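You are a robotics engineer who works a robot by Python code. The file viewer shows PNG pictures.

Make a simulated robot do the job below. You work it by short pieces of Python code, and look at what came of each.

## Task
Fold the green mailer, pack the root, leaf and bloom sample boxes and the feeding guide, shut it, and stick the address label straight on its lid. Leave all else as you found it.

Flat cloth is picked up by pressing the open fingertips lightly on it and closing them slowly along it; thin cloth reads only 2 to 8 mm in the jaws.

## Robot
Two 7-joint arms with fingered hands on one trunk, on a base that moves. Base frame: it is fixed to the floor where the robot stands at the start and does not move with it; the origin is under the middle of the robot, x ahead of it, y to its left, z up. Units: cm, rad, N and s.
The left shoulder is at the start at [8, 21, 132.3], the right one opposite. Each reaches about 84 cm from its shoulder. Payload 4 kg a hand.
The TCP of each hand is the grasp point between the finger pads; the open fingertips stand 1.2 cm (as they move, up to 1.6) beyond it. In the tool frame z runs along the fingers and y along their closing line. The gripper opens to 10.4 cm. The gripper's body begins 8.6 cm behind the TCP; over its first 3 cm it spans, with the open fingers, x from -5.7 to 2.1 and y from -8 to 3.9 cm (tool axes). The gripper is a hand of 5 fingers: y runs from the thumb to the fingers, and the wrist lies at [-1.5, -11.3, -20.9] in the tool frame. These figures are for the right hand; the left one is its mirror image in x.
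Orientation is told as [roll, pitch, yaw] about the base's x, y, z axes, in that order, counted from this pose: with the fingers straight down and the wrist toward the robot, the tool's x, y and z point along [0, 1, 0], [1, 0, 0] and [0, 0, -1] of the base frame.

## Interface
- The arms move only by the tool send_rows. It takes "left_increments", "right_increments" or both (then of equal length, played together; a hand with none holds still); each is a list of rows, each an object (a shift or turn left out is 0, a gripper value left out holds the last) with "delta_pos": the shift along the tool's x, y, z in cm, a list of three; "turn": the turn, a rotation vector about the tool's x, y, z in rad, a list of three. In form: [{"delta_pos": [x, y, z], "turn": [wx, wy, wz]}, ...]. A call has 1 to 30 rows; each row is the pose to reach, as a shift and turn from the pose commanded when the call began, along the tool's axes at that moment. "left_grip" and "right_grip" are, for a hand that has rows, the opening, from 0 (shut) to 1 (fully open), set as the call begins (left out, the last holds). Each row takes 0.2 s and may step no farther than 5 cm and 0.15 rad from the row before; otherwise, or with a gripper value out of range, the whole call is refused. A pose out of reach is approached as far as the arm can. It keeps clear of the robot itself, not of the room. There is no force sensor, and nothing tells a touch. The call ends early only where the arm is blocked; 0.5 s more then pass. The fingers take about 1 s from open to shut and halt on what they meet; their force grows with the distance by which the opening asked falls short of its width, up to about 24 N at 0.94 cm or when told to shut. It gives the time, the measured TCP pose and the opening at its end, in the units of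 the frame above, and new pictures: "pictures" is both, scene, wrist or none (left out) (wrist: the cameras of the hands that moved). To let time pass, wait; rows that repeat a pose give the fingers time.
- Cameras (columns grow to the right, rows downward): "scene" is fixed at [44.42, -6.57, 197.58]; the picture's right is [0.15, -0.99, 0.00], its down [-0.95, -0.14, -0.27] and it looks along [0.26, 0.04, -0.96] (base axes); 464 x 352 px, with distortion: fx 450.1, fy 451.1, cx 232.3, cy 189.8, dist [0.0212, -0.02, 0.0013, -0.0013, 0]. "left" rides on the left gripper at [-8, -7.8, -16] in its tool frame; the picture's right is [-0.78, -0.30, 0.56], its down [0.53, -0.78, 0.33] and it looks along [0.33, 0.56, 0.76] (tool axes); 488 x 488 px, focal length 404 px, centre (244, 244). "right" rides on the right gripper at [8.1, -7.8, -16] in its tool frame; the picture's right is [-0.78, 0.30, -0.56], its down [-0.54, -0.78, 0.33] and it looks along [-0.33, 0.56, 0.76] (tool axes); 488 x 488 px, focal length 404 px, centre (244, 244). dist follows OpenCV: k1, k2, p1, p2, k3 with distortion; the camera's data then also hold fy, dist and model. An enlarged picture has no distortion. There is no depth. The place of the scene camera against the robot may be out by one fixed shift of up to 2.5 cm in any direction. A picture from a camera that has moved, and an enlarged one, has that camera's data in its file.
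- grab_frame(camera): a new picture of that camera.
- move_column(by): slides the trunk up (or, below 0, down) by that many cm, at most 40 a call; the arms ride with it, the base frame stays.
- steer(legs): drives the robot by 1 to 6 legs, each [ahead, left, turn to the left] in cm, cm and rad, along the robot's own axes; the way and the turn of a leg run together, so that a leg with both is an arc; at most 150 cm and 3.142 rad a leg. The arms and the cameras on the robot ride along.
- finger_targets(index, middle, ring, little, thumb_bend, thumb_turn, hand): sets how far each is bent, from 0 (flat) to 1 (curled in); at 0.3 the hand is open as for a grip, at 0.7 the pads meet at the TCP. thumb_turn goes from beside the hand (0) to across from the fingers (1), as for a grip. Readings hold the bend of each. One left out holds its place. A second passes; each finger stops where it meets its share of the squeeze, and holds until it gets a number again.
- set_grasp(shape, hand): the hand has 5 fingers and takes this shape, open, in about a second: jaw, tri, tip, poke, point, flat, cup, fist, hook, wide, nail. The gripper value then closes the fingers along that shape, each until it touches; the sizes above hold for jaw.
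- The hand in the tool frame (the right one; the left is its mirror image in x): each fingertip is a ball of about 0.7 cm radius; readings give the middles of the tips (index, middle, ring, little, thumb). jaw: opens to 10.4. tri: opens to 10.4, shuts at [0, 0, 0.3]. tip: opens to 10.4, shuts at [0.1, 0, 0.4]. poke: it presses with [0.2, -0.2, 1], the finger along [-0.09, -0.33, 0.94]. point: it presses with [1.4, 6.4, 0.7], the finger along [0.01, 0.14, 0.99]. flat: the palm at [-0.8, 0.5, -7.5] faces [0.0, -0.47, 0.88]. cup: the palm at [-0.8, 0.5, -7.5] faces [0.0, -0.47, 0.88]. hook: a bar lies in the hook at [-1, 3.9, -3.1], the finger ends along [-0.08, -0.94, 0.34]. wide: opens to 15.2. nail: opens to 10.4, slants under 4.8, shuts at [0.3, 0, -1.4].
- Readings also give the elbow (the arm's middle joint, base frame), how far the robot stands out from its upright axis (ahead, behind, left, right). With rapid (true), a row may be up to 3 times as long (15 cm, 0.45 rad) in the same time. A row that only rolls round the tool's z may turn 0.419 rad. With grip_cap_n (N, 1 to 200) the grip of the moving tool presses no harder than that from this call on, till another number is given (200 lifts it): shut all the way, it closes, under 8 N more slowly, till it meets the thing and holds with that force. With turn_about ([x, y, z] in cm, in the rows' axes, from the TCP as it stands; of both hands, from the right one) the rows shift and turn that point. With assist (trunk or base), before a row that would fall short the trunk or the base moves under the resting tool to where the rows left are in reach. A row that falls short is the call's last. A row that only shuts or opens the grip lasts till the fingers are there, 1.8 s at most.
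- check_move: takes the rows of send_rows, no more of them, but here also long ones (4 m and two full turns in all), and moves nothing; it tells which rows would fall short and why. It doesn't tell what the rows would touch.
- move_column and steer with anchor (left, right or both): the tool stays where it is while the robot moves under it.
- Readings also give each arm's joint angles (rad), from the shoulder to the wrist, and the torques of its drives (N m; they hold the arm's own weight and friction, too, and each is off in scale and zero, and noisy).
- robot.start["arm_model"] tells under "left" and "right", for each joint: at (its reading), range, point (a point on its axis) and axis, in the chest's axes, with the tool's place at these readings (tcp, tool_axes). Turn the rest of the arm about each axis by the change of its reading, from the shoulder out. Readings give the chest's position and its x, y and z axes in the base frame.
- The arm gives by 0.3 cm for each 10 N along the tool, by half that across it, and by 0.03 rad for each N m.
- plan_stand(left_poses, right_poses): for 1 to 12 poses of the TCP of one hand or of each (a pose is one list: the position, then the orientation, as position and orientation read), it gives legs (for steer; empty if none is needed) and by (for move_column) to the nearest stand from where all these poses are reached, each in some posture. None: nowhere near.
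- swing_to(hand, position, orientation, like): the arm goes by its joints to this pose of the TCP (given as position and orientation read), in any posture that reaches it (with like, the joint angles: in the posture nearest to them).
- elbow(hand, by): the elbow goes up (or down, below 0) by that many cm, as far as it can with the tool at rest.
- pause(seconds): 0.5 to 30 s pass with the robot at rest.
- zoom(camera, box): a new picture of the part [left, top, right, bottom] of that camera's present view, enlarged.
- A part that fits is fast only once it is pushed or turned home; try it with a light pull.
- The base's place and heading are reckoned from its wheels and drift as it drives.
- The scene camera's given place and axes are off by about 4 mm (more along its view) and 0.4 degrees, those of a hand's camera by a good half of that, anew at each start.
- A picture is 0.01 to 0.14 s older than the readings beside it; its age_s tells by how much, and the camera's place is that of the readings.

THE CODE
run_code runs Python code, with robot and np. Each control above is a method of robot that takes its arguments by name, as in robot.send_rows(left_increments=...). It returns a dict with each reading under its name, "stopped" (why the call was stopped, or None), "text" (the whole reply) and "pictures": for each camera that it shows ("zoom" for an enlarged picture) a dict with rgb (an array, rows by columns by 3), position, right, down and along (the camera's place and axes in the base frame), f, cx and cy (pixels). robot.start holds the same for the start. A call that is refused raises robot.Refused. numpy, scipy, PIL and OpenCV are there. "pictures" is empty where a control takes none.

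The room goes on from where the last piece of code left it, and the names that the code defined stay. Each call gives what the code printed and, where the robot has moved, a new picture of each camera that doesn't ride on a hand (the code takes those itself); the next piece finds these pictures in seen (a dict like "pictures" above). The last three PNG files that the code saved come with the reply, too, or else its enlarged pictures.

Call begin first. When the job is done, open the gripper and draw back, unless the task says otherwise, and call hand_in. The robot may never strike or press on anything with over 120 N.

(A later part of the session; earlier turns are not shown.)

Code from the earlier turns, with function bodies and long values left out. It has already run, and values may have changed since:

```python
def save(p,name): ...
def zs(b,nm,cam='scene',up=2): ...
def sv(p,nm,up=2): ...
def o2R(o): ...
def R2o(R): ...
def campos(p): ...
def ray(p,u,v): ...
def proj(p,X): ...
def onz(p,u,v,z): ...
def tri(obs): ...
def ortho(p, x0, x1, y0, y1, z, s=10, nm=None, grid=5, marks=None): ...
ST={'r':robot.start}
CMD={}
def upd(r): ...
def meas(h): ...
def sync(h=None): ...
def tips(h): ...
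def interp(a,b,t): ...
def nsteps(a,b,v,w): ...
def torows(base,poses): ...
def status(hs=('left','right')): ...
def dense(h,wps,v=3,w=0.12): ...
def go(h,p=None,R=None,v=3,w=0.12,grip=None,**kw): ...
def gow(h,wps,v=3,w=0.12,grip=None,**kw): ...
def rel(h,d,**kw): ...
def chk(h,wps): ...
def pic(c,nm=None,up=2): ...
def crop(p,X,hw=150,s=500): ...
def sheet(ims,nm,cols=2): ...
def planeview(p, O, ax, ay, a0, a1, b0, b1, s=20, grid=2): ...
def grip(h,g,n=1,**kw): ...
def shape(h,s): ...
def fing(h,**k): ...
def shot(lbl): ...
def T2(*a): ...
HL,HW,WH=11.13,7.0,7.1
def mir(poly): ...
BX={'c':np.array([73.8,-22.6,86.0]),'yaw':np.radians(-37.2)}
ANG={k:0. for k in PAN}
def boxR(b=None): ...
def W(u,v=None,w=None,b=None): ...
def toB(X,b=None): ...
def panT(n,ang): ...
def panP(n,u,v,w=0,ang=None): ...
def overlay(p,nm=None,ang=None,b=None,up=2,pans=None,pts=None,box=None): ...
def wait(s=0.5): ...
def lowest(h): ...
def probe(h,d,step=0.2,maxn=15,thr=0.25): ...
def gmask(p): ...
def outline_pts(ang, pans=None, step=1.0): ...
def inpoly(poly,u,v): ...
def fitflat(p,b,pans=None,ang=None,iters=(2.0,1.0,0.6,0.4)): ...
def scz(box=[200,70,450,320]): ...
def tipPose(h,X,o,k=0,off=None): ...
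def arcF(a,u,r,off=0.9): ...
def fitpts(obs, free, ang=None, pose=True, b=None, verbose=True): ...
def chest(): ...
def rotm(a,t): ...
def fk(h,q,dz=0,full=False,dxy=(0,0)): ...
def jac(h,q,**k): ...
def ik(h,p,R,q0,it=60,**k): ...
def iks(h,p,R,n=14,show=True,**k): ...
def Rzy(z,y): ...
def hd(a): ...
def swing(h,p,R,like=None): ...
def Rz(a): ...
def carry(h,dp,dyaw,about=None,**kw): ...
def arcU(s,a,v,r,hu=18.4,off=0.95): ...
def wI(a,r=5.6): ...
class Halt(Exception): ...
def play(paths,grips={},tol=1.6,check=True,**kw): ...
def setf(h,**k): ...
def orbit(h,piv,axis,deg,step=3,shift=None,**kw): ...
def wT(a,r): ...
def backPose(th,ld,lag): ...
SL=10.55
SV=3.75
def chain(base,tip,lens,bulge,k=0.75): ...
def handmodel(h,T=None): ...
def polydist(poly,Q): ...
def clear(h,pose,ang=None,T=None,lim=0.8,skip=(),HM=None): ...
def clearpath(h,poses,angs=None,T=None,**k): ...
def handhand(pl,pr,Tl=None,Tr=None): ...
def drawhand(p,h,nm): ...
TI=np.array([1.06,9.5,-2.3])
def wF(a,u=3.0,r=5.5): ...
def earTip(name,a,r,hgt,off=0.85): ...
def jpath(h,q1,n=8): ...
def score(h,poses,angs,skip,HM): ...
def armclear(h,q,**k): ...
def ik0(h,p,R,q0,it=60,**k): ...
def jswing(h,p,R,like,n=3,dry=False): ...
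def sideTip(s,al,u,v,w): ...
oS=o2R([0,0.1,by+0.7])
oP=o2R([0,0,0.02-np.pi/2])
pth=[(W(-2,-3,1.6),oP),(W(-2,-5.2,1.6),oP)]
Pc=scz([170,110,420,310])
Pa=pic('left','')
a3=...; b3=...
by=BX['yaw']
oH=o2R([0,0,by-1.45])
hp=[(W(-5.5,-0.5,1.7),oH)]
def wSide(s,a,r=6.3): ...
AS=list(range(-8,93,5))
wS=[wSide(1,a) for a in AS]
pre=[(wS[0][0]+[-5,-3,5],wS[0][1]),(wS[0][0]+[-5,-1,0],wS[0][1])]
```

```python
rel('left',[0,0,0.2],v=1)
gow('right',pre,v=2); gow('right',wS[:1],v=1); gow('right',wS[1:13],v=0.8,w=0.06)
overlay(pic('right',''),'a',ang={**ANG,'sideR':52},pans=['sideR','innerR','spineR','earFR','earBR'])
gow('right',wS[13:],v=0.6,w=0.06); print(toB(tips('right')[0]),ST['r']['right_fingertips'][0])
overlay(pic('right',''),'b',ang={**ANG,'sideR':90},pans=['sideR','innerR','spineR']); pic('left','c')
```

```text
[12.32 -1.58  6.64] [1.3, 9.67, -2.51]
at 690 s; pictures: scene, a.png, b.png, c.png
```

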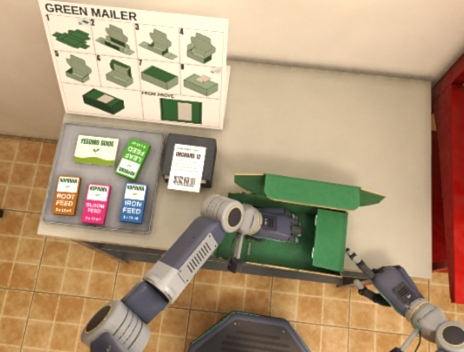

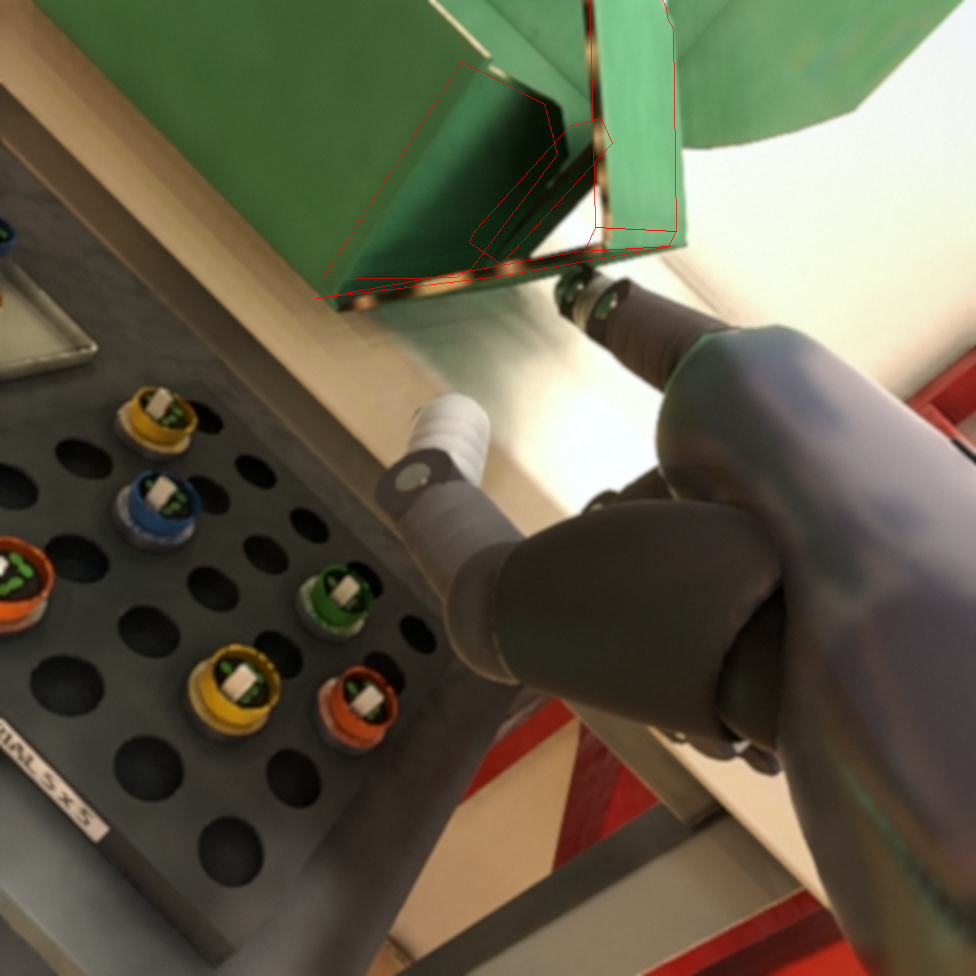

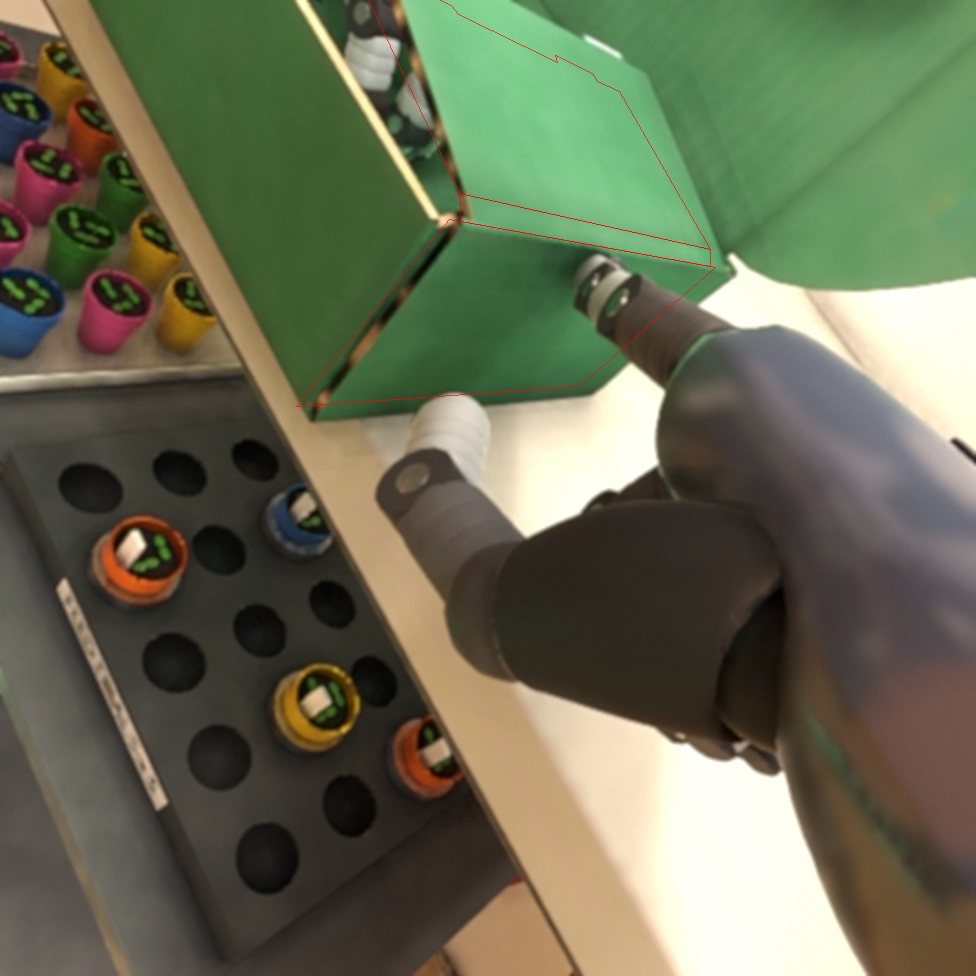

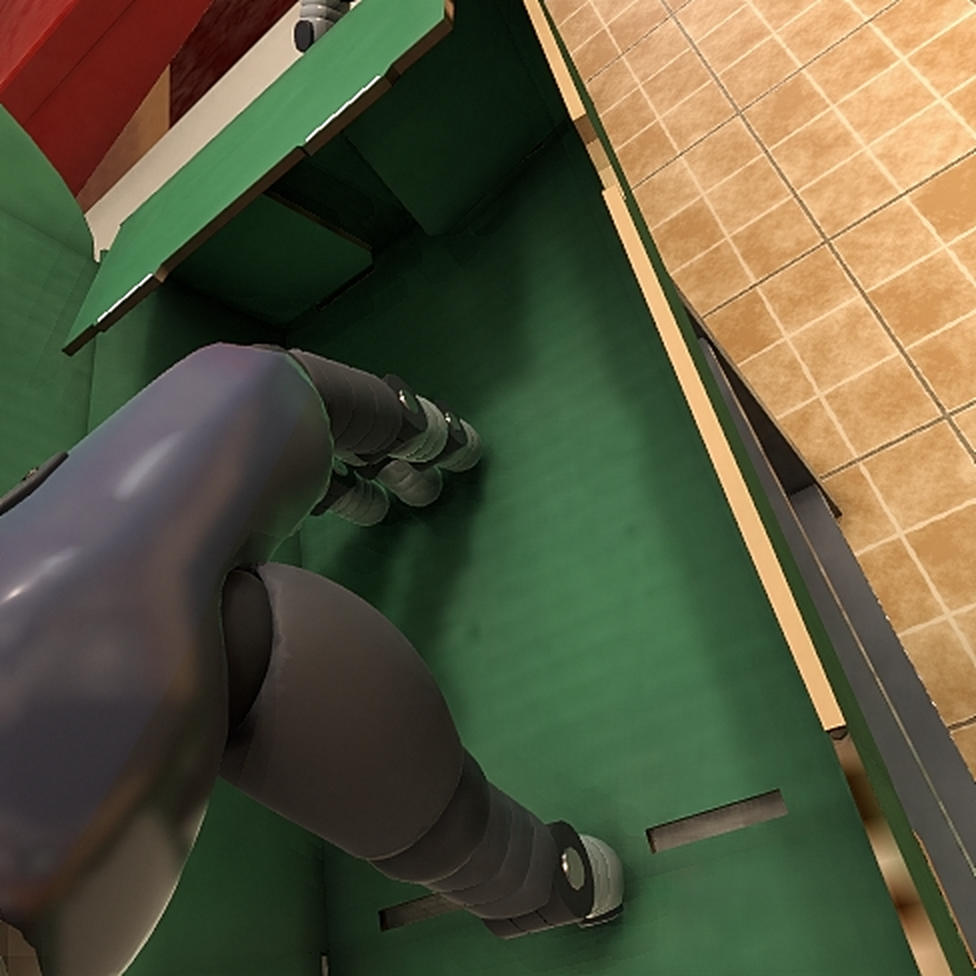

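```python
z=robot.zoom(camera='right',box=[190,70,270,150])['pictures']['zoom']; sv(z,'a',1.6)
z=robot.zoom(camera='right',box=[320,90,400,170])['pictures']['zoom']; sv(z,'b',1.6)
```

```text
at 693 s; pictures: a.png, b.png
```

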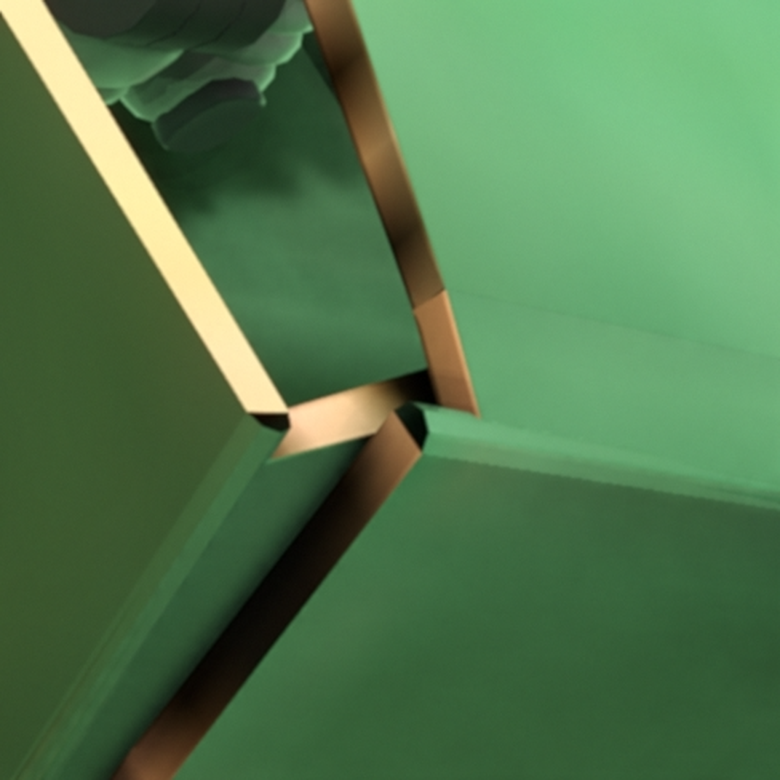

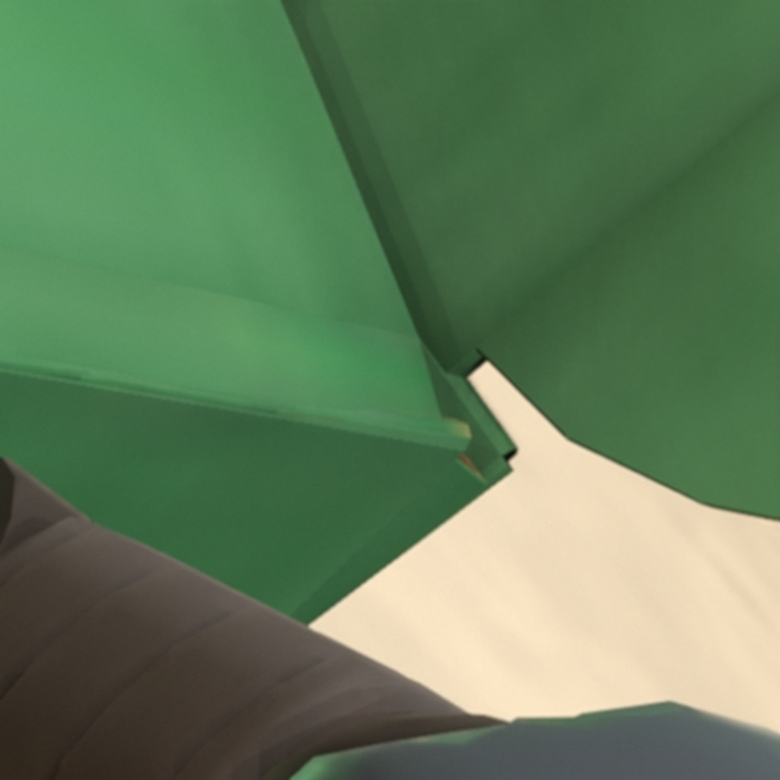

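```python
gow('right',[wSide(1,75),wSide(1,55)],v=1); rel('right',[-5,-3,5],v=2)
ANG.update(sideR=62,spineR=76,innerR=6,earFR=85,earBR=90)
shape('right','jaw'); grip('right',0.75); wait(0.5); print(ST['r']['right_fingertips'])
def JT(g,h='right'):
    y=0.72+5.17*g; m=1 if h=='right' else -1
    return np.array([[0.6,y,0.33],[-1.08,y,0.4],[-2.8,y+0.1,0],[-4.25,y+0.1,-1.2-0.7*max(0,g-.5)*2],[0,-y,0.3]])*[m,1,1]
def sq(s,Tuw,Puw,v=-1.2):
    # thumb tip at Tuw, finger tips at Puw (u outward, w up)
    T=W(s*Tuw[0],v,Tuw[1]);Pp=W(s*Puw[0],v,Puw[1]); d=np.linalg.norm(Pp-T); y=(Pp-T)/d; g=float(np.clip((d/2-0.72)/5.17,0,1))
    x=-boxR()[:,1]*s; z=np.cross(x,y); R=np.stack([x,y,z],1); return ((T+Pp)/2-z*0.35,R),g
def flapP(gam,r=5.0):
    g=np.radians(gam); return (10.55-r*np.cos(g)-0.85*np.sin(g),7.2-r*np.sin(g)+0.85*np.cos(g))
steps=[((17.2,6.8),(9.6,12.9),dict()),((16.3,4.4),(8.9,11.0),dict(sideR=62)),((14.3,5.2),(7.2,10.0),dict(sideR=72)),((12.1,5.6),flapP(-3),dict(sideR=90)),
 ((12.05,5.3),flapP(15),dict(sideR=90,spineR=88,innerR=17)),((12.05,5.0),flapP(30),dict(sideR=90,spineR=90,innerR=30)),((12.05,4.4),flapP(48),dict(sideR=90,spineR=90,innerR=48)),
 ((12.05,3.6),flapP(65),dict(sideR=90,spineR=90,innerR=65)),((12.05,2.9),flapP(78),dict(sideR=90,spineR=90,innerR=78)),((12.05,2.5),flapP(90),dict(sideR=90,spineR=90,innerR=90))]
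for T,Pp,a in steps:
    ps,g=sq(1,T,Pp); print('g %.2f'%g,ps[0],R2o(ps[1]),handhand(CMD['left'],ps,Tr=JT(g))); clearpath('right',[ps],[a],T=JT(g),lim=0.6)
print(chk('right',[(sq(1,*steps[0][:2])[0][0]+[-8,0,4],sq(1,*steps[0][:2])[0][1])]+[sq(1,T,Pp)[0] for T,Pp,a in steps]))
overlay(scz([170,110,420,310]),'a')
```

```text
[[0.59, 4.61, 0.44], [-1.03, 4.56, 0.39], [-2.83, 4.62, 0.02], [-4.18, 4.79, -1.42], [-0.05, -4.67, 0.31]]
g 0.80 [ 62.02 -31.54  96.27] [ 0.   -0.68  1.56] (10.8, 'middle1', 'middle3')
  right clear: ok
g 0.82 [ 62.03 -30.76  94.11] [ 0.   -0.73  1.56] (9.1, 'middle1', 'middle3')
  right clear: middle3-innerR -0.5@0, index3-innerR -0.4@0, ring3-innerR -0.1@0
g 0.69 [ 62.05 -28.87  94.04] [-0.   -0.59  1.56] (7.1, 'middle1', 'middle3')
  right clear: middle3-innerR -0.8@0, index3-innerR -0.7@0, ring3-innerR -0.4@0, thumb3-sideR 0.5@0, middle2-innerR 0.6@0
g 0.54 [ 62.07 -26.91  93.43] [ 0.   -0.4   1.56] (4.9, 'middle1', 'middle3')
  right clear: middle3-innerR -0.6@0, index3-innerR -0.5@0, thumb3-earFR -0.2@0, ring3-innerR -0.2@0, thumb3-sideR 0.1@0
g 0.51 [ 62.08 -26.77  92.51] [ 0.   -0.21  1.56] (3.7, 'middle1', 'middle2')
  right clear: thumb3-earFR -0.3@0, middle3-innerR -0.1@0, index3-innerR 0.0@0, thumb3-sideR 0.1@0, ring3-innerR 0.4@0
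g 0.47 [ 62.07 -26.87  91.72] [ 0.   -0.07  1.56] (2.9, 'middle1', 'middle2')
  right clear: thumb3-earFR -0.3@0, thumb3-sideR 0.0@0, index3-innerR 0.0@0, middle3-innerR -0.0@0, ring3-innerR 0.4@0
g 0.39 [ 62.07 -27.21  90.73] [0.   0.06 1.56] (2.7, 'middle1', 'middle2')
  right clear: thumb3-earFR -0.3@0, thumb3-sideR 0.0@0, index3-innerR 0.0@0, middle3-innerR -0.0@0, ring3-innerR 0.3@0, thumb2-earFR 0.5@0
g 0.29 [ 62.07 -27.74  89.81] [-0.    0.13  1.56] (2.7, 'middle1', 'middle1')
  right clear: thumb3-earFR -0.3@0, thumb3-sideR 0.0@0, index3-innerR -0.0@0, middle3-innerR -0.0@0, ring3-innerR 0.3@0, thumb2-earFR 0.5@0
g 0.19 [ 62.06 -28.25  89.19] [0.   0.12 1.56] (3.4, 'middle1', 'middle1')
  right clear: thumb3-earFR -0.3@0, thumb3-sideR 0.0@0, index3-innerR -0.0@0, middle3-innerR -0.0@0, ring3-innerR 0.2@0, thumb2-earFR 0.5@0, little3-innerR 0.6@0
g 0.09 [ 62.05 -28.75  88.85] [-0.    0.13  1.56] (4.2, 'middle1', 'middle1')
  right clear: thumb3-earFR -0.3@0, thumb3-sideR 0.0@0, index3-innerR -0.0@0, middle3-innerR -0.0@0, ring3-innerR 0.1@0, little3-innerR 0.3@0, thumb2-earFR 0.5@0
every row is in reach
right fingertips at the last pose, as now bent (base frame): [[61.3, -24.3, 87.9], [63.0, -24.3, 87.9], [64.7, -24.2, 88.3], [66.1, -23.9, 89.7], [61.9, -33.5, 89.2]]
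at 701 s; pictures: scene, a.png
```

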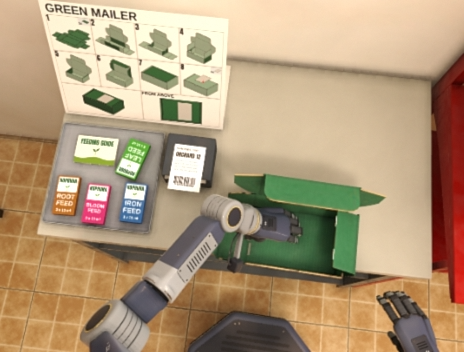

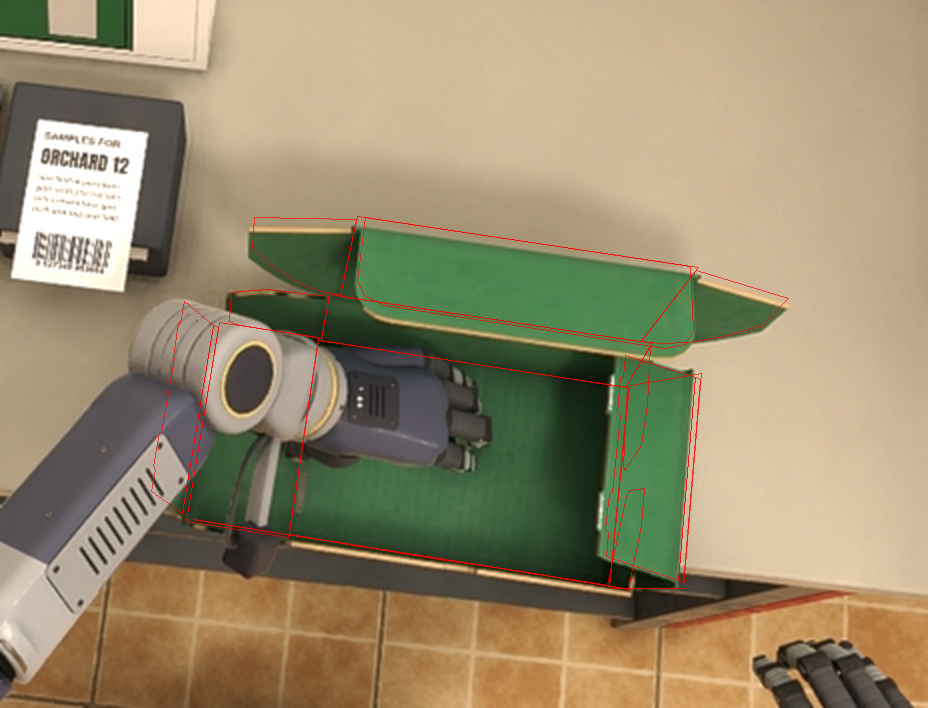

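```python
status()
import inspect
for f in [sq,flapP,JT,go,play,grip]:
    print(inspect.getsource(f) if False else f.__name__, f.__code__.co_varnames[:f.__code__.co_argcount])
for s in steps: print(s)
print(BX,ANG)
p=pic('right','r0'); p2=scz([170,110,420,310]); p3=pic('left','l0')
```

```text
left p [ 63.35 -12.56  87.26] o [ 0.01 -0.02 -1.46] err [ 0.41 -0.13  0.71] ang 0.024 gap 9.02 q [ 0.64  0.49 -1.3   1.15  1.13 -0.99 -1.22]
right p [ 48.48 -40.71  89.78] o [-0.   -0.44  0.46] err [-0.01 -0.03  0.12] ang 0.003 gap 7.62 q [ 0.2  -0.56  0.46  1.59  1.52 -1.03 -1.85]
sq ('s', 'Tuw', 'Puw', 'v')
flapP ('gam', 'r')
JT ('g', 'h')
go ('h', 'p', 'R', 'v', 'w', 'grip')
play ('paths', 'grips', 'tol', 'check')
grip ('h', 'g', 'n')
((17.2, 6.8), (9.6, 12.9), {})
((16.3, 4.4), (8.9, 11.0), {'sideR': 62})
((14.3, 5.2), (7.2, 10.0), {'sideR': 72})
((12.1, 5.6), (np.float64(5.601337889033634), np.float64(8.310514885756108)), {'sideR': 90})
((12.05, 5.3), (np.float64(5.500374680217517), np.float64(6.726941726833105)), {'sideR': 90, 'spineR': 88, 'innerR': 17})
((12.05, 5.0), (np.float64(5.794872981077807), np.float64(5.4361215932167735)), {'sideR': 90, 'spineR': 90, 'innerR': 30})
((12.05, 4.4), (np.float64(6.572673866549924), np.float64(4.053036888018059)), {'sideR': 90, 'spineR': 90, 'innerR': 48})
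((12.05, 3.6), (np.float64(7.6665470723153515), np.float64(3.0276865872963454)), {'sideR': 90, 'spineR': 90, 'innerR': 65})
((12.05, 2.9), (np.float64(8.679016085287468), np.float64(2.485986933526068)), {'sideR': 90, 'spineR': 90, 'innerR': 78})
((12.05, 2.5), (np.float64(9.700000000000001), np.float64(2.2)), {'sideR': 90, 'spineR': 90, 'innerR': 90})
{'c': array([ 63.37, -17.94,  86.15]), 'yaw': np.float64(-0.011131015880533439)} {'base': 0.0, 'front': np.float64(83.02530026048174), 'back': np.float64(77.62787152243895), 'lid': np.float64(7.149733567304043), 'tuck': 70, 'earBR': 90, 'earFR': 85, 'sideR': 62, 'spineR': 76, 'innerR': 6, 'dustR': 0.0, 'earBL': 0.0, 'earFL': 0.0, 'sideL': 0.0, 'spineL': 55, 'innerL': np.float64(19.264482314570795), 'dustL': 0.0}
at 704 s; pictures: r0.png, l0.png
```

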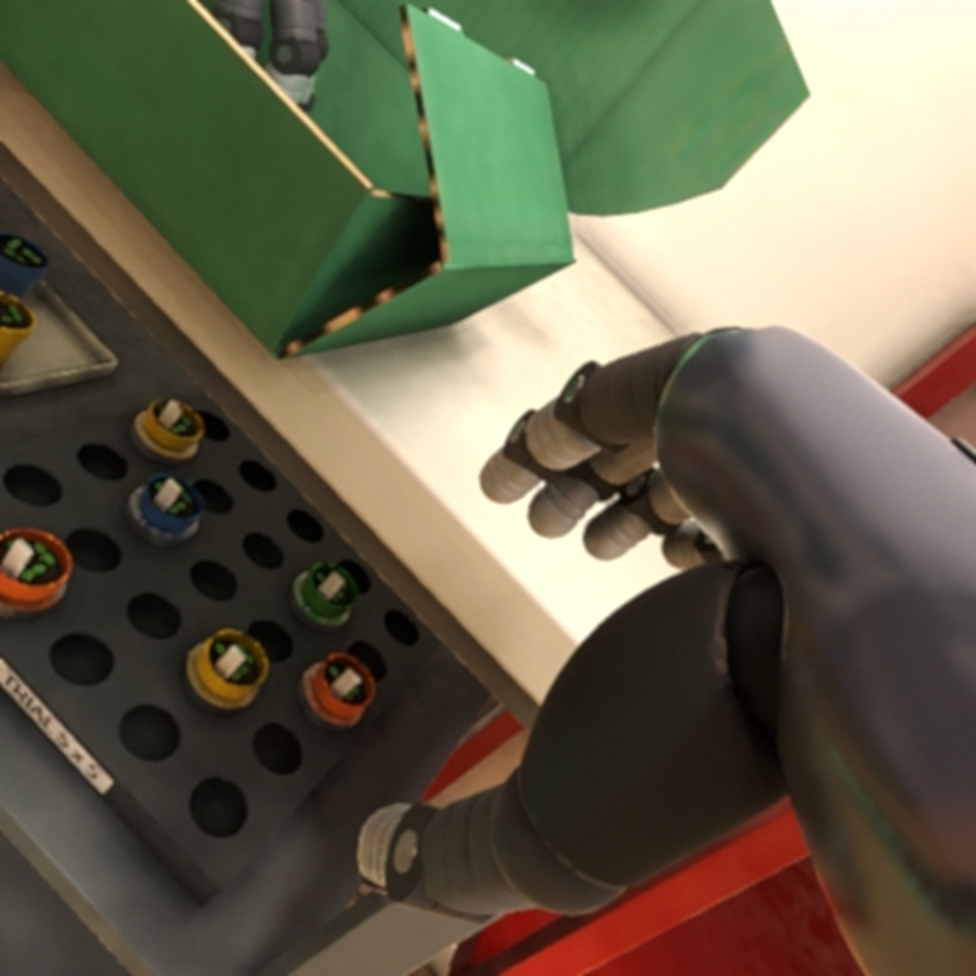

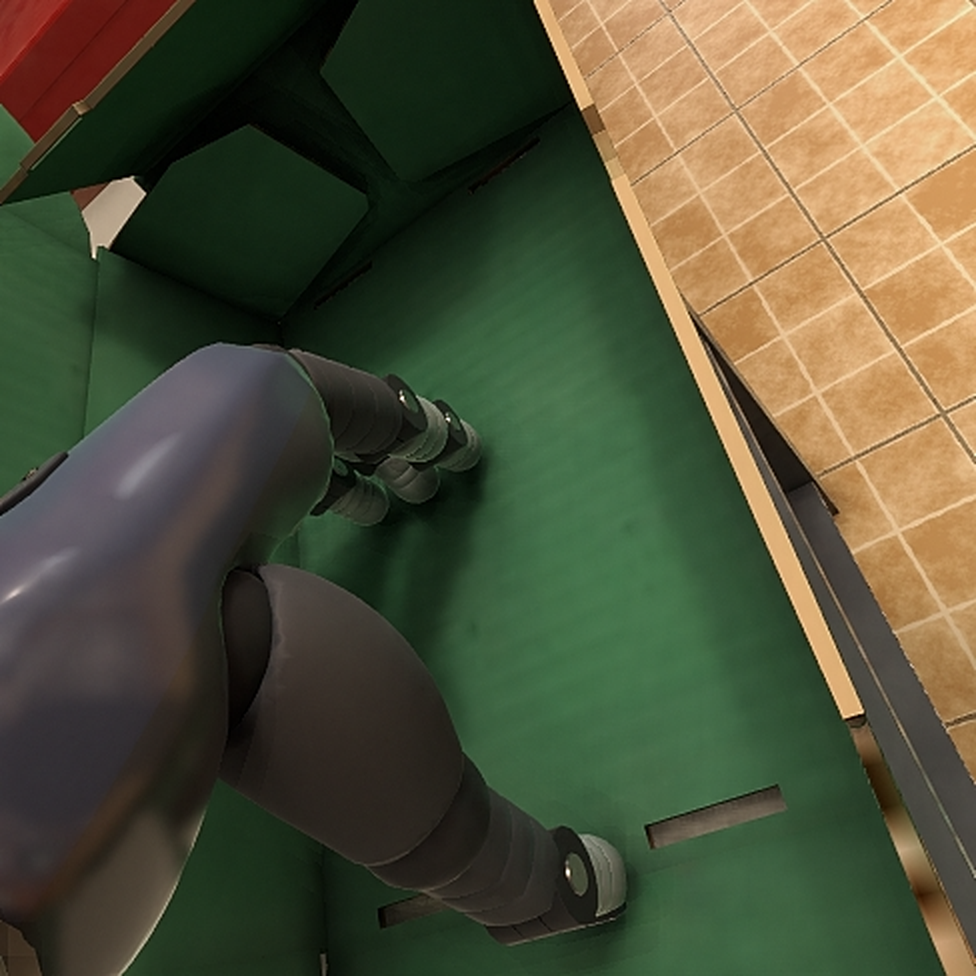

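```python
for T,P,A in steps:
    (p,R),g=sq(1,T,P)
    print(np.round(p,2),np.round(R2o(R),2),round(g,2),A)
print(CMD['right'][0],R2o(CMD['right'][1]))
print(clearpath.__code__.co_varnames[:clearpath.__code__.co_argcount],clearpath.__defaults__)
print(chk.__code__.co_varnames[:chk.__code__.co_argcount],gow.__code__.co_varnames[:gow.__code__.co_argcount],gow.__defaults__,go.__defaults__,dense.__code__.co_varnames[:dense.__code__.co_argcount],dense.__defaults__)
(p0,R0),g0=sq(1,*steps[0][:2])
wps=[(CMD['right'][0]+np.array([0,0,5.]),CMD['right'][1]),(p0+np.array([-8,0,4.]),R0),(p0,R0)]
print(chk('right',wps))
print(seen.keys())
s=pic('scene','s0')
```

```text
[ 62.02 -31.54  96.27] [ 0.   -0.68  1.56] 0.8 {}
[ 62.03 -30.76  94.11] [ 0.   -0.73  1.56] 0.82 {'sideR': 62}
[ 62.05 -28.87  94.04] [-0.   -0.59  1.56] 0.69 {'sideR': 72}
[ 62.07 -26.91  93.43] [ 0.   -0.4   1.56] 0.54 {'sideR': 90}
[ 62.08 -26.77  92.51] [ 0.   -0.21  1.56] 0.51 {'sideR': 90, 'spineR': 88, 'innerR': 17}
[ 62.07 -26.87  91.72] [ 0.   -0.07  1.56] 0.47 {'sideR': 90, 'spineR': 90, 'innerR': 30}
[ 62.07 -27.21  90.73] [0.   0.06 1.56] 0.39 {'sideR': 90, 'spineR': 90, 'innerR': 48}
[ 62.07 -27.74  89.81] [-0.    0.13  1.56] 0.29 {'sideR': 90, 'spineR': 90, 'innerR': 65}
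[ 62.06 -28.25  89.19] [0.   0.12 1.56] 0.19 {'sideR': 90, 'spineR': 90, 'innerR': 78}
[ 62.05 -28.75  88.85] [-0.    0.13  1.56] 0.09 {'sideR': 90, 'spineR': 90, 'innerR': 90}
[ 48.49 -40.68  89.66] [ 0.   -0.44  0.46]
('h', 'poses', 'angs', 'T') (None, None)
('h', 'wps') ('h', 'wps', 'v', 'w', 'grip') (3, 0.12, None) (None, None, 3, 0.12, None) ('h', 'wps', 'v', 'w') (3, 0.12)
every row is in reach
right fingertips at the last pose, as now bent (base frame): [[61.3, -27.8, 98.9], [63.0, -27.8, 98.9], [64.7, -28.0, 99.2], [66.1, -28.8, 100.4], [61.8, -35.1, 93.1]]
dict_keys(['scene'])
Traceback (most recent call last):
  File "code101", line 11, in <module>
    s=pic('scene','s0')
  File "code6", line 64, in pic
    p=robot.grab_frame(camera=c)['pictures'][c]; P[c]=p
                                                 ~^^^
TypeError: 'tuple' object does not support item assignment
at 707 s; pictures: scene
```

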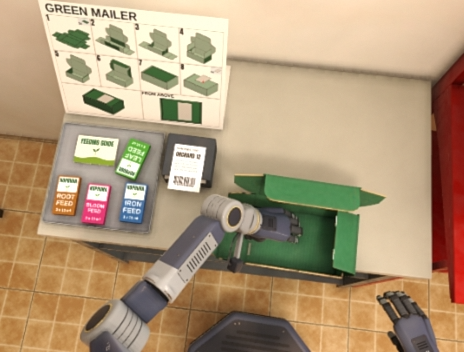

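```python
P={}
r=gow('right',wps[:2],grip=0.80)
status()
r=go('right',p0,R0,v=2)
status(); print(tips('right'))
a=pic('right','r0'); b=pic('left','l0')
```

```text
left p [ 63.35 -12.6   87.28] o [ 0.01 -0.03 -1.46] err [ 0.41 -0.17  0.73] ang 1.683 gap 9.11 q [ 0.64  0.49 -1.3   1.15  1.14 -0.99 -1.23]
right p [ 53.96 -31.69 100.4 ] o [ 0.   -0.68  1.56] err [-0.06 -0.15  0.13] ang 1.675 gap 8.15 q [ 0.88  0.15 -0.4   1.34  1.31 -2.01 -1.8 ]
left p [ 63.35 -12.61  87.24] o [ 0.01 -0.02 -1.46] err [ 0.41 -0.18  0.69] ang 1.681 gap 9.01 q [ 0.64  0.49 -1.31  1.15  1.13 -0.99 -1.22]
right p [ 62.13 -31.75  96.45] o [ 0.   -0.68  1.56] err [ 0.11 -0.21  0.18] ang 1.675 gap 8.15 q [ 0.67  0.42 -0.42  0.89  1.41 -1.81 -1.94]
[[ 58.07 -33.82  98.18]
 [ 58.13 -32.54  99.23]
 [ 58.34 -31.39 100.52]
 [ 59.26 -31.08 102.54]
 [ 65.91 -29.73  93.64]]
at 715 s; pictures: scene, r0.png, l0.png
```

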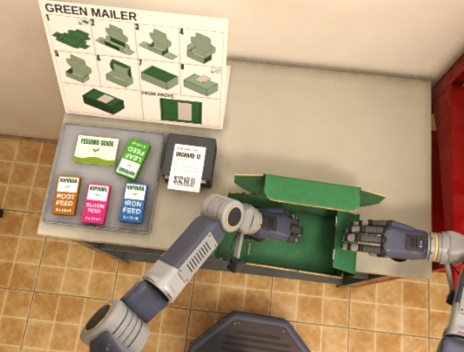

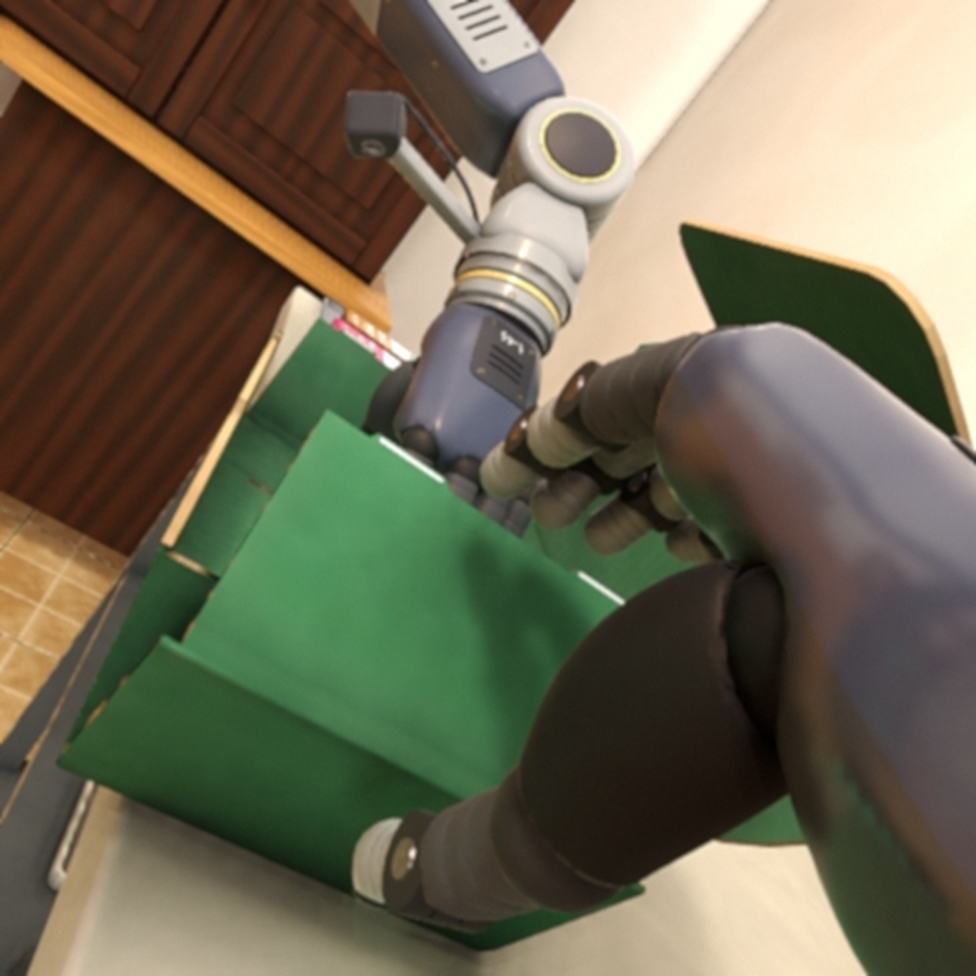

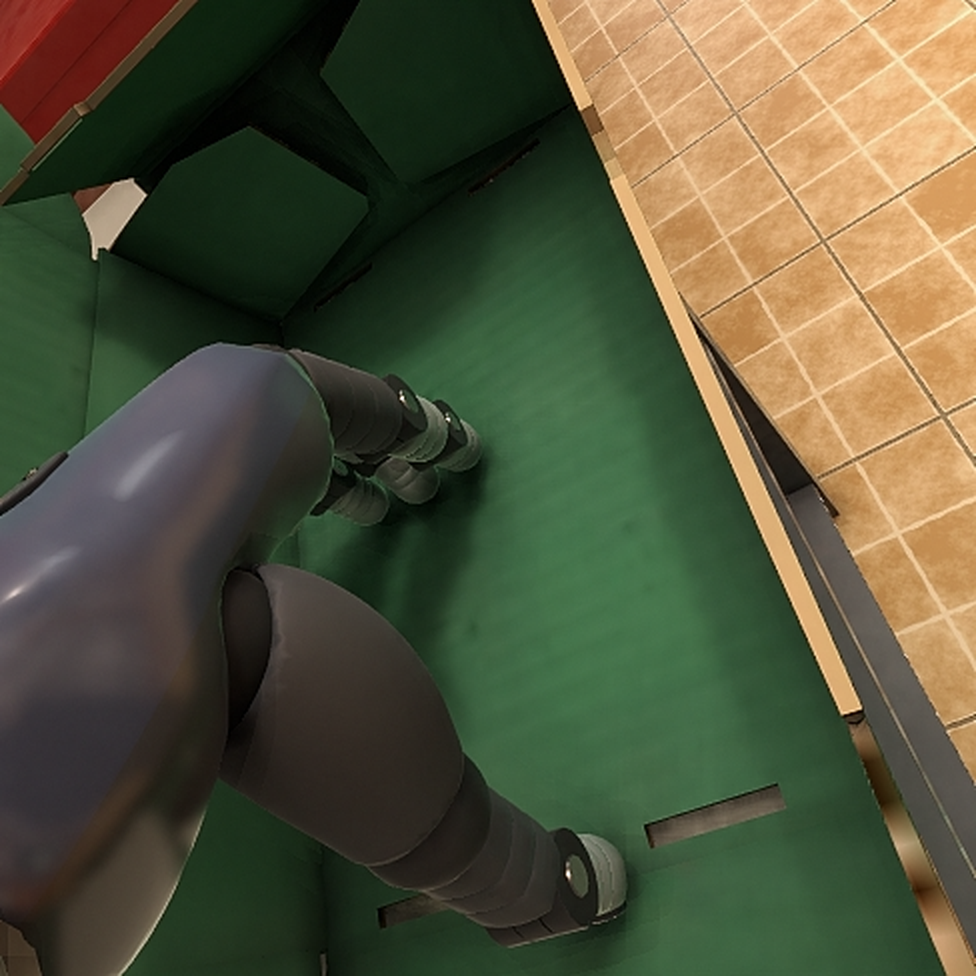

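```python
R0=np.array([[0,1,0],[1,0,0],[0,0,-1.]])
import types,dis
G_=globals()
def _gl(co):
    s_=set(i.argval for i in dis.get_instructions(co) if i.opname=='LOAD_GLOBAL')
    for c_ in co.co_consts:
        if isinstance(c_,types.CodeType): s_|=_gl(c_)
    return s_
used={}
for k_,f_ in list(G_.items()):
    if isinstance(f_,types.FunctionType) and f_.__globals__ is G_:
        for n_ in _gl(f_.__code__):
            if n_ in G_ and not isinstance(G_[n_],(types.FunctionType,types.ModuleType)): used.setdefault(n_,[]).append(k_)
for k_,v_ in used.items(): print(k_,type(G_[k_]).__name__,v_[:6])
print([k_ for k_,f_ in G_.items() if isinstance(f_,types.FunctionType)])
status(); print(tips('right'))
```

```text
robot Robot ['zs', 'play', 'chk', 'pic', 'shape', 'fing']
Rot type ['o2R', 'R2o', 'interp', 'nsteps', 'torows', 'status']
R0 ndarray ['o2R', 'R2o']
SOFF ndarray ['campos']
ST dict ['upd', 'meas', 'tips', 'status', 'shot', 'probe']
CMD dict ['sync', 'status', 'play', 'dense', 'rel', 'chk']
Halt type ['play', 'jswing']
P dict ['pic', 'scz']
BX dict ['boxR', 'W', 'toB', 'fitpts', 'carry']
PAN dict ['panT', 'overlay', 'clear']
ANG dict ['panP', 'fitpts', 'clear', 'clearpath', 'earTip', 'score']
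EDG list ['fitflat']
HW float ['arcF']
AMn dict ['fk', 'ik', 'iks', 'ik0']
TIL ndarray ['wI']
off ndarray ['wT']
Rr_ ndarray ['wT']
u0 float64 ['wT']
Ub ndarray ['backPose']
piv ndarray ['backPose']
p0 ndarray ['backPose']
piv2 ndarray ['backPose']
R0_ ndarray ['backPose']
MCP ndarray ['handmodel']
FLEN list ['handmodel']
OBST dict ['clear', 'armclear']
TI ndarray ['wF', 'wSide']
by float64 ['wF', 'wSide']
HL float ['wSide']
['save', 'zs', 'sv', 'least_squares', 'o2R', 'R2o', 'campos', 'ray', 'proj', 'onz', 'tri', 'ortho', 'upd', 'meas', 'sync', 'tips', 'interp', 'nsteps', 'torows', 'status', 'play', 'dense', 'go', 'gow', 'rel', 'chk', 'pic', 'crop', 'sheet', 'planeview', 'grip', 'shape', 'fing', 'shot', 'T2', 'mir', 'f', 'boxR', 'W', 'toB', 'panT', 'panP', 'overlay', 'wait', 'lowest', 'probe', 'gmask', 'outline_pts', 'inpoly', 'fitflat', 'scz', 'tipPose', 'arcF', 'fitpts', 'chest', 'rotm', 'fk', 'jac', 'ik', 'iks', 'Rzy', 'hd', 'swing', 'Rz', 'carry', 'setf', 'arcU', 'wI', 'orbit', 'wT', 'backPose', 'chain', 'handmodel', 'polydist', 'clear', 'clearpath', 'handhand', 'drawhand', 'wF', 'earTip', 'jpath', 'jswing', 'score', 'armclear', 'ik0', 'sideTip', 'wSide', 'JT', 'sq', 'flapP', '_gl']
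left p [ 63.35 -12.61  87.24] o [ 0.01 -0.02 -1.46] err [ 0.41 -0.18  0.69] ang 0.020 gap 9.01 q [ 0.64  0.49 -1.31  1.15  1.13 -0.99 -1.22]
right p [ 62.13 -31.75  96.45] o [ 0.   -0.68  1.56] err [ 0.11 -0.21  0.18] ang 0.006 gap 8.15 q [ 0.67  0.42 -0.42  0.89  1.41 -1.81 -1.94]
[[ 61.58 -27.72  99.14]
 [ 63.23 -27.77  99.14]
 [ 64.93 -27.96  99.42]
 [ 66.46 -28.88 100.78]
 [ 61.97 -35.5   92.96]]
at 715 s; pictures: none, as the robot has not moved
```

```python
def dostep(h,s_,i,v=1.0,steps_=None):
    T_,P_,A_=(steps_ or steps)[i]
    (pp,RR),gg=sq(s_,T_,P_)
    go(h,pp,RR,v=v,w=0.05,grip=gg)
    status(); print(np.round([toB(t) for t in tips(h)],2))
for i in (1,2,3): dostep('right',1,i,v=0.6)
a=pic('right','r0'); b=pic('left','l0')
```

```text
left p [ 63.27 -12.5   87.33] o [ 0.01 -0.03 -1.46] err [ 0.33 -0.07  0.78] ang 0.027 gap 9.01 q [ 0.64  0.49 -1.3   1.15  1.13 -0.99 -1.23]
right p [ 61.86 -30.91  93.94] o [ 0.   -0.73  1.56] err [-0.17 -0.15 -0.17] ang 0.003 gap 8.37 q [ 0.63  0.44 -0.41  0.74  1.44 -1.78 -2.05]
[[ 9.01 -2.03 10.87]
 [ 9.   -0.29 10.79]
 [ 9.24  1.47 11.14]
 [10.28  2.92 12.26]
 [16.57 -1.37  4.2 ]]
left p [ 63.29 -12.49  87.33] o [ 0.01 -0.03 -1.46] err [ 0.35 -0.06  0.78] ang 0.027 gap 9.02 q [ 0.64  0.49 -1.31  1.15  1.13 -0.99 -1.22]
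right p [ 61.82 -29.07  93.9 ] o [ 0.   -0.6   1.56] err [-0.23 -0.2  -0.14] ang 0.004 gap 7.16 q [ 0.65  0.38 -0.49  0.94  1.37 -1.69 -1.93]
[[ 7.28 -2.07  9.84]
 [ 7.37 -0.35  9.83]
 [ 7.59  1.38 10.23]
 [ 8.18  2.82 11.35]
 [14.63 -1.42  5.02]]
left p [ 63.4  -12.54  87.31] o [ 0.01 -0.02 -1.46] err [ 0.46 -0.11  0.76] ang 0.022 gap 8.95 q [ 0.64  0.49 -1.31  1.15  1.13 -0.99 -1.22]
right p [ 62.04 -27.31  93.45] o [-0.   -0.4   1.56] err [-0.03 -0.4   0.02] ang 0.002 gap 4.69 q [ 0.61  0.32 -0.55  1.13  1.2  -1.58 -1.77]
[[ 6.48 -1.88  8.08]
 [ 6.38 -0.16  8.21]
 [ 6.79  1.48  8.41]
 [ 6.96  3.1   9.64]
 [12.09 -1.33  5.94]]
at 722 s; pictures: scene, r0.png, l0.png
```

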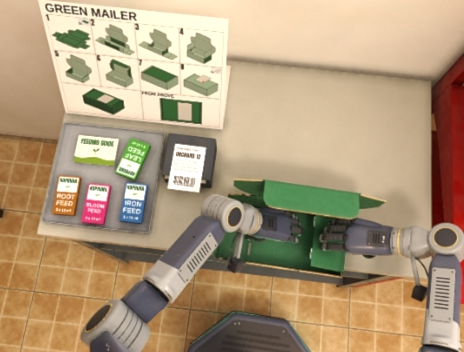

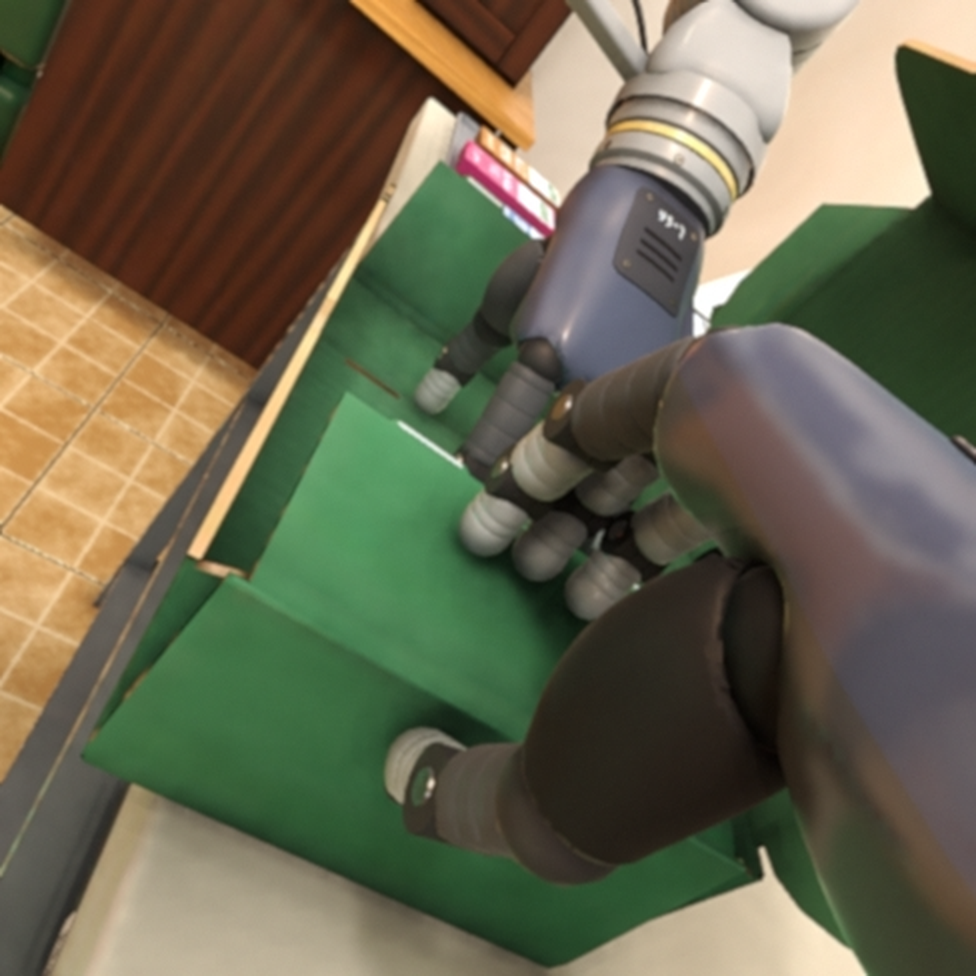

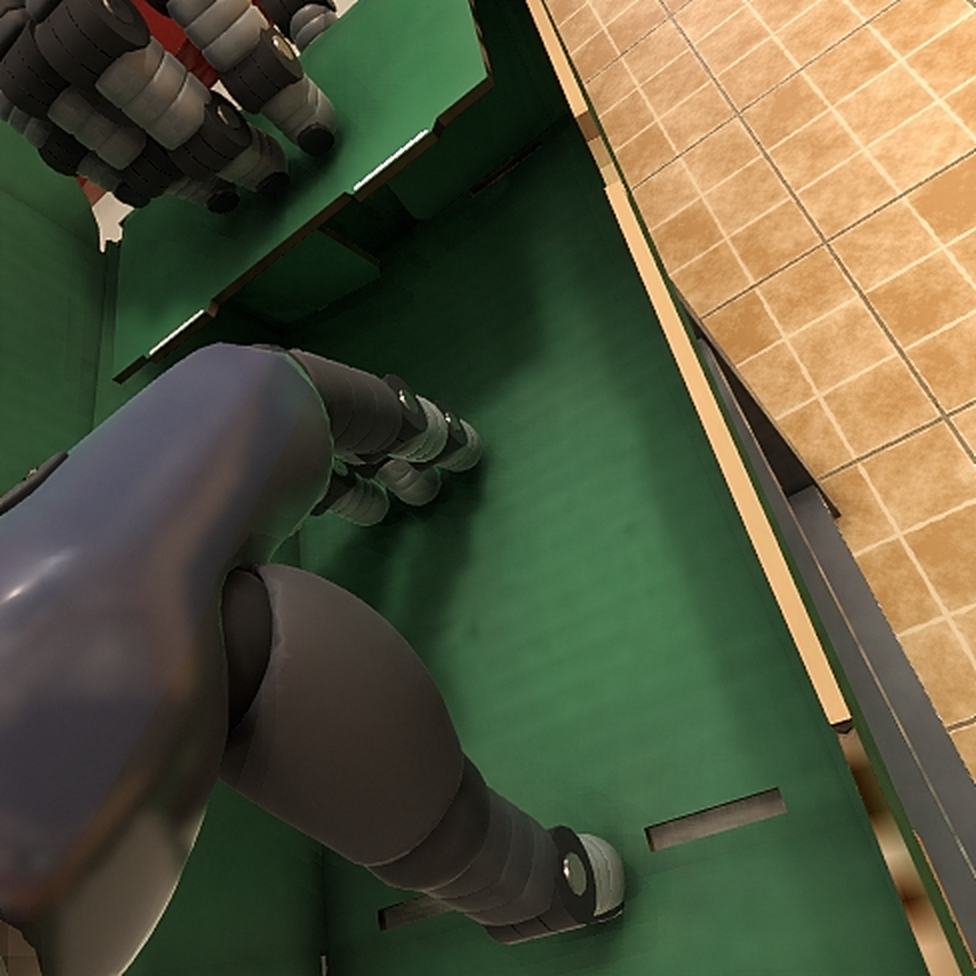

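```python
for i in (4,5,6): dostep('right',1,i,v=0.4)
a=pic('right','r0'); b=pic('left','l0')
```

```text
left p [ 63.22 -12.62  87.37] o [ 0.01 -0.02 -1.46] err [ 0.28 -0.19  0.82] ang 0.022 gap 9.06 q [ 0.63  0.5  -1.3   1.15  1.13 -0.99 -1.22]
right p [ 61.9  -26.88  92.95] o [-0.01 -0.22  1.56] err [-0.18 -0.11  0.44] ang 0.015 gap 5.32 q [ 0.59  0.3  -0.6   1.25  1.04 -1.53 -1.65]
[[ 5.57 -2.05  7.15]
 [ 5.82 -0.25  7.26]
 [ 5.6   1.31  7.65]
 [ 5.72  2.93  8.76]
 [12.14 -1.35  5.73]]
left p [ 63.38 -12.57  87.33] o [ 0.01 -0.02 -1.46] err [ 0.44 -0.14  0.78] ang 0.023 gap 9.06 q [ 0.64  0.5  -1.3   1.15  1.13 -0.99 -1.22]
right p [ 62.07 -27.05  91.7 ] o [-0.   -0.08  1.56] err [-0.   -0.18 -0.02] ang 0.008 gap 4.65 q [ 0.55  0.3  -0.64  1.28  0.9  -1.49 -1.55]
[[ 6.07 -1.77  5.37]
 [ 6.07 -0.12  5.5 ]
 [ 6.56  1.52  5.75]
 [ 6.46  3.06  6.98]
 [12.25 -1.13  5.1 ]]
left p [ 63.31 -12.54  87.21] o [ 0.01 -0.02 -1.46] err [ 0.37 -0.11  0.66] ang 0.024 gap 9.06 q [ 0.64  0.49 -1.3   1.15  1.13 -0.99 -1.22]
right p [ 62.03 -27.41  90.68] o [-0.    0.07  1.56] err [-0.04 -0.2  -0.05] ang 0.009 gap 3.75 q [ 0.51  0.3  -0.69  1.31  0.76 -1.47 -1.46]
[[ 6.98 -1.77  3.94]
 [ 7.04 -0.15  3.93]
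 [ 7.3   1.46  4.4 ]
 [ 6.97  3.12  5.58]
 [12.21 -1.14  4.42]]
at 729 s; pictures: scene, r0.png, l0.png
```

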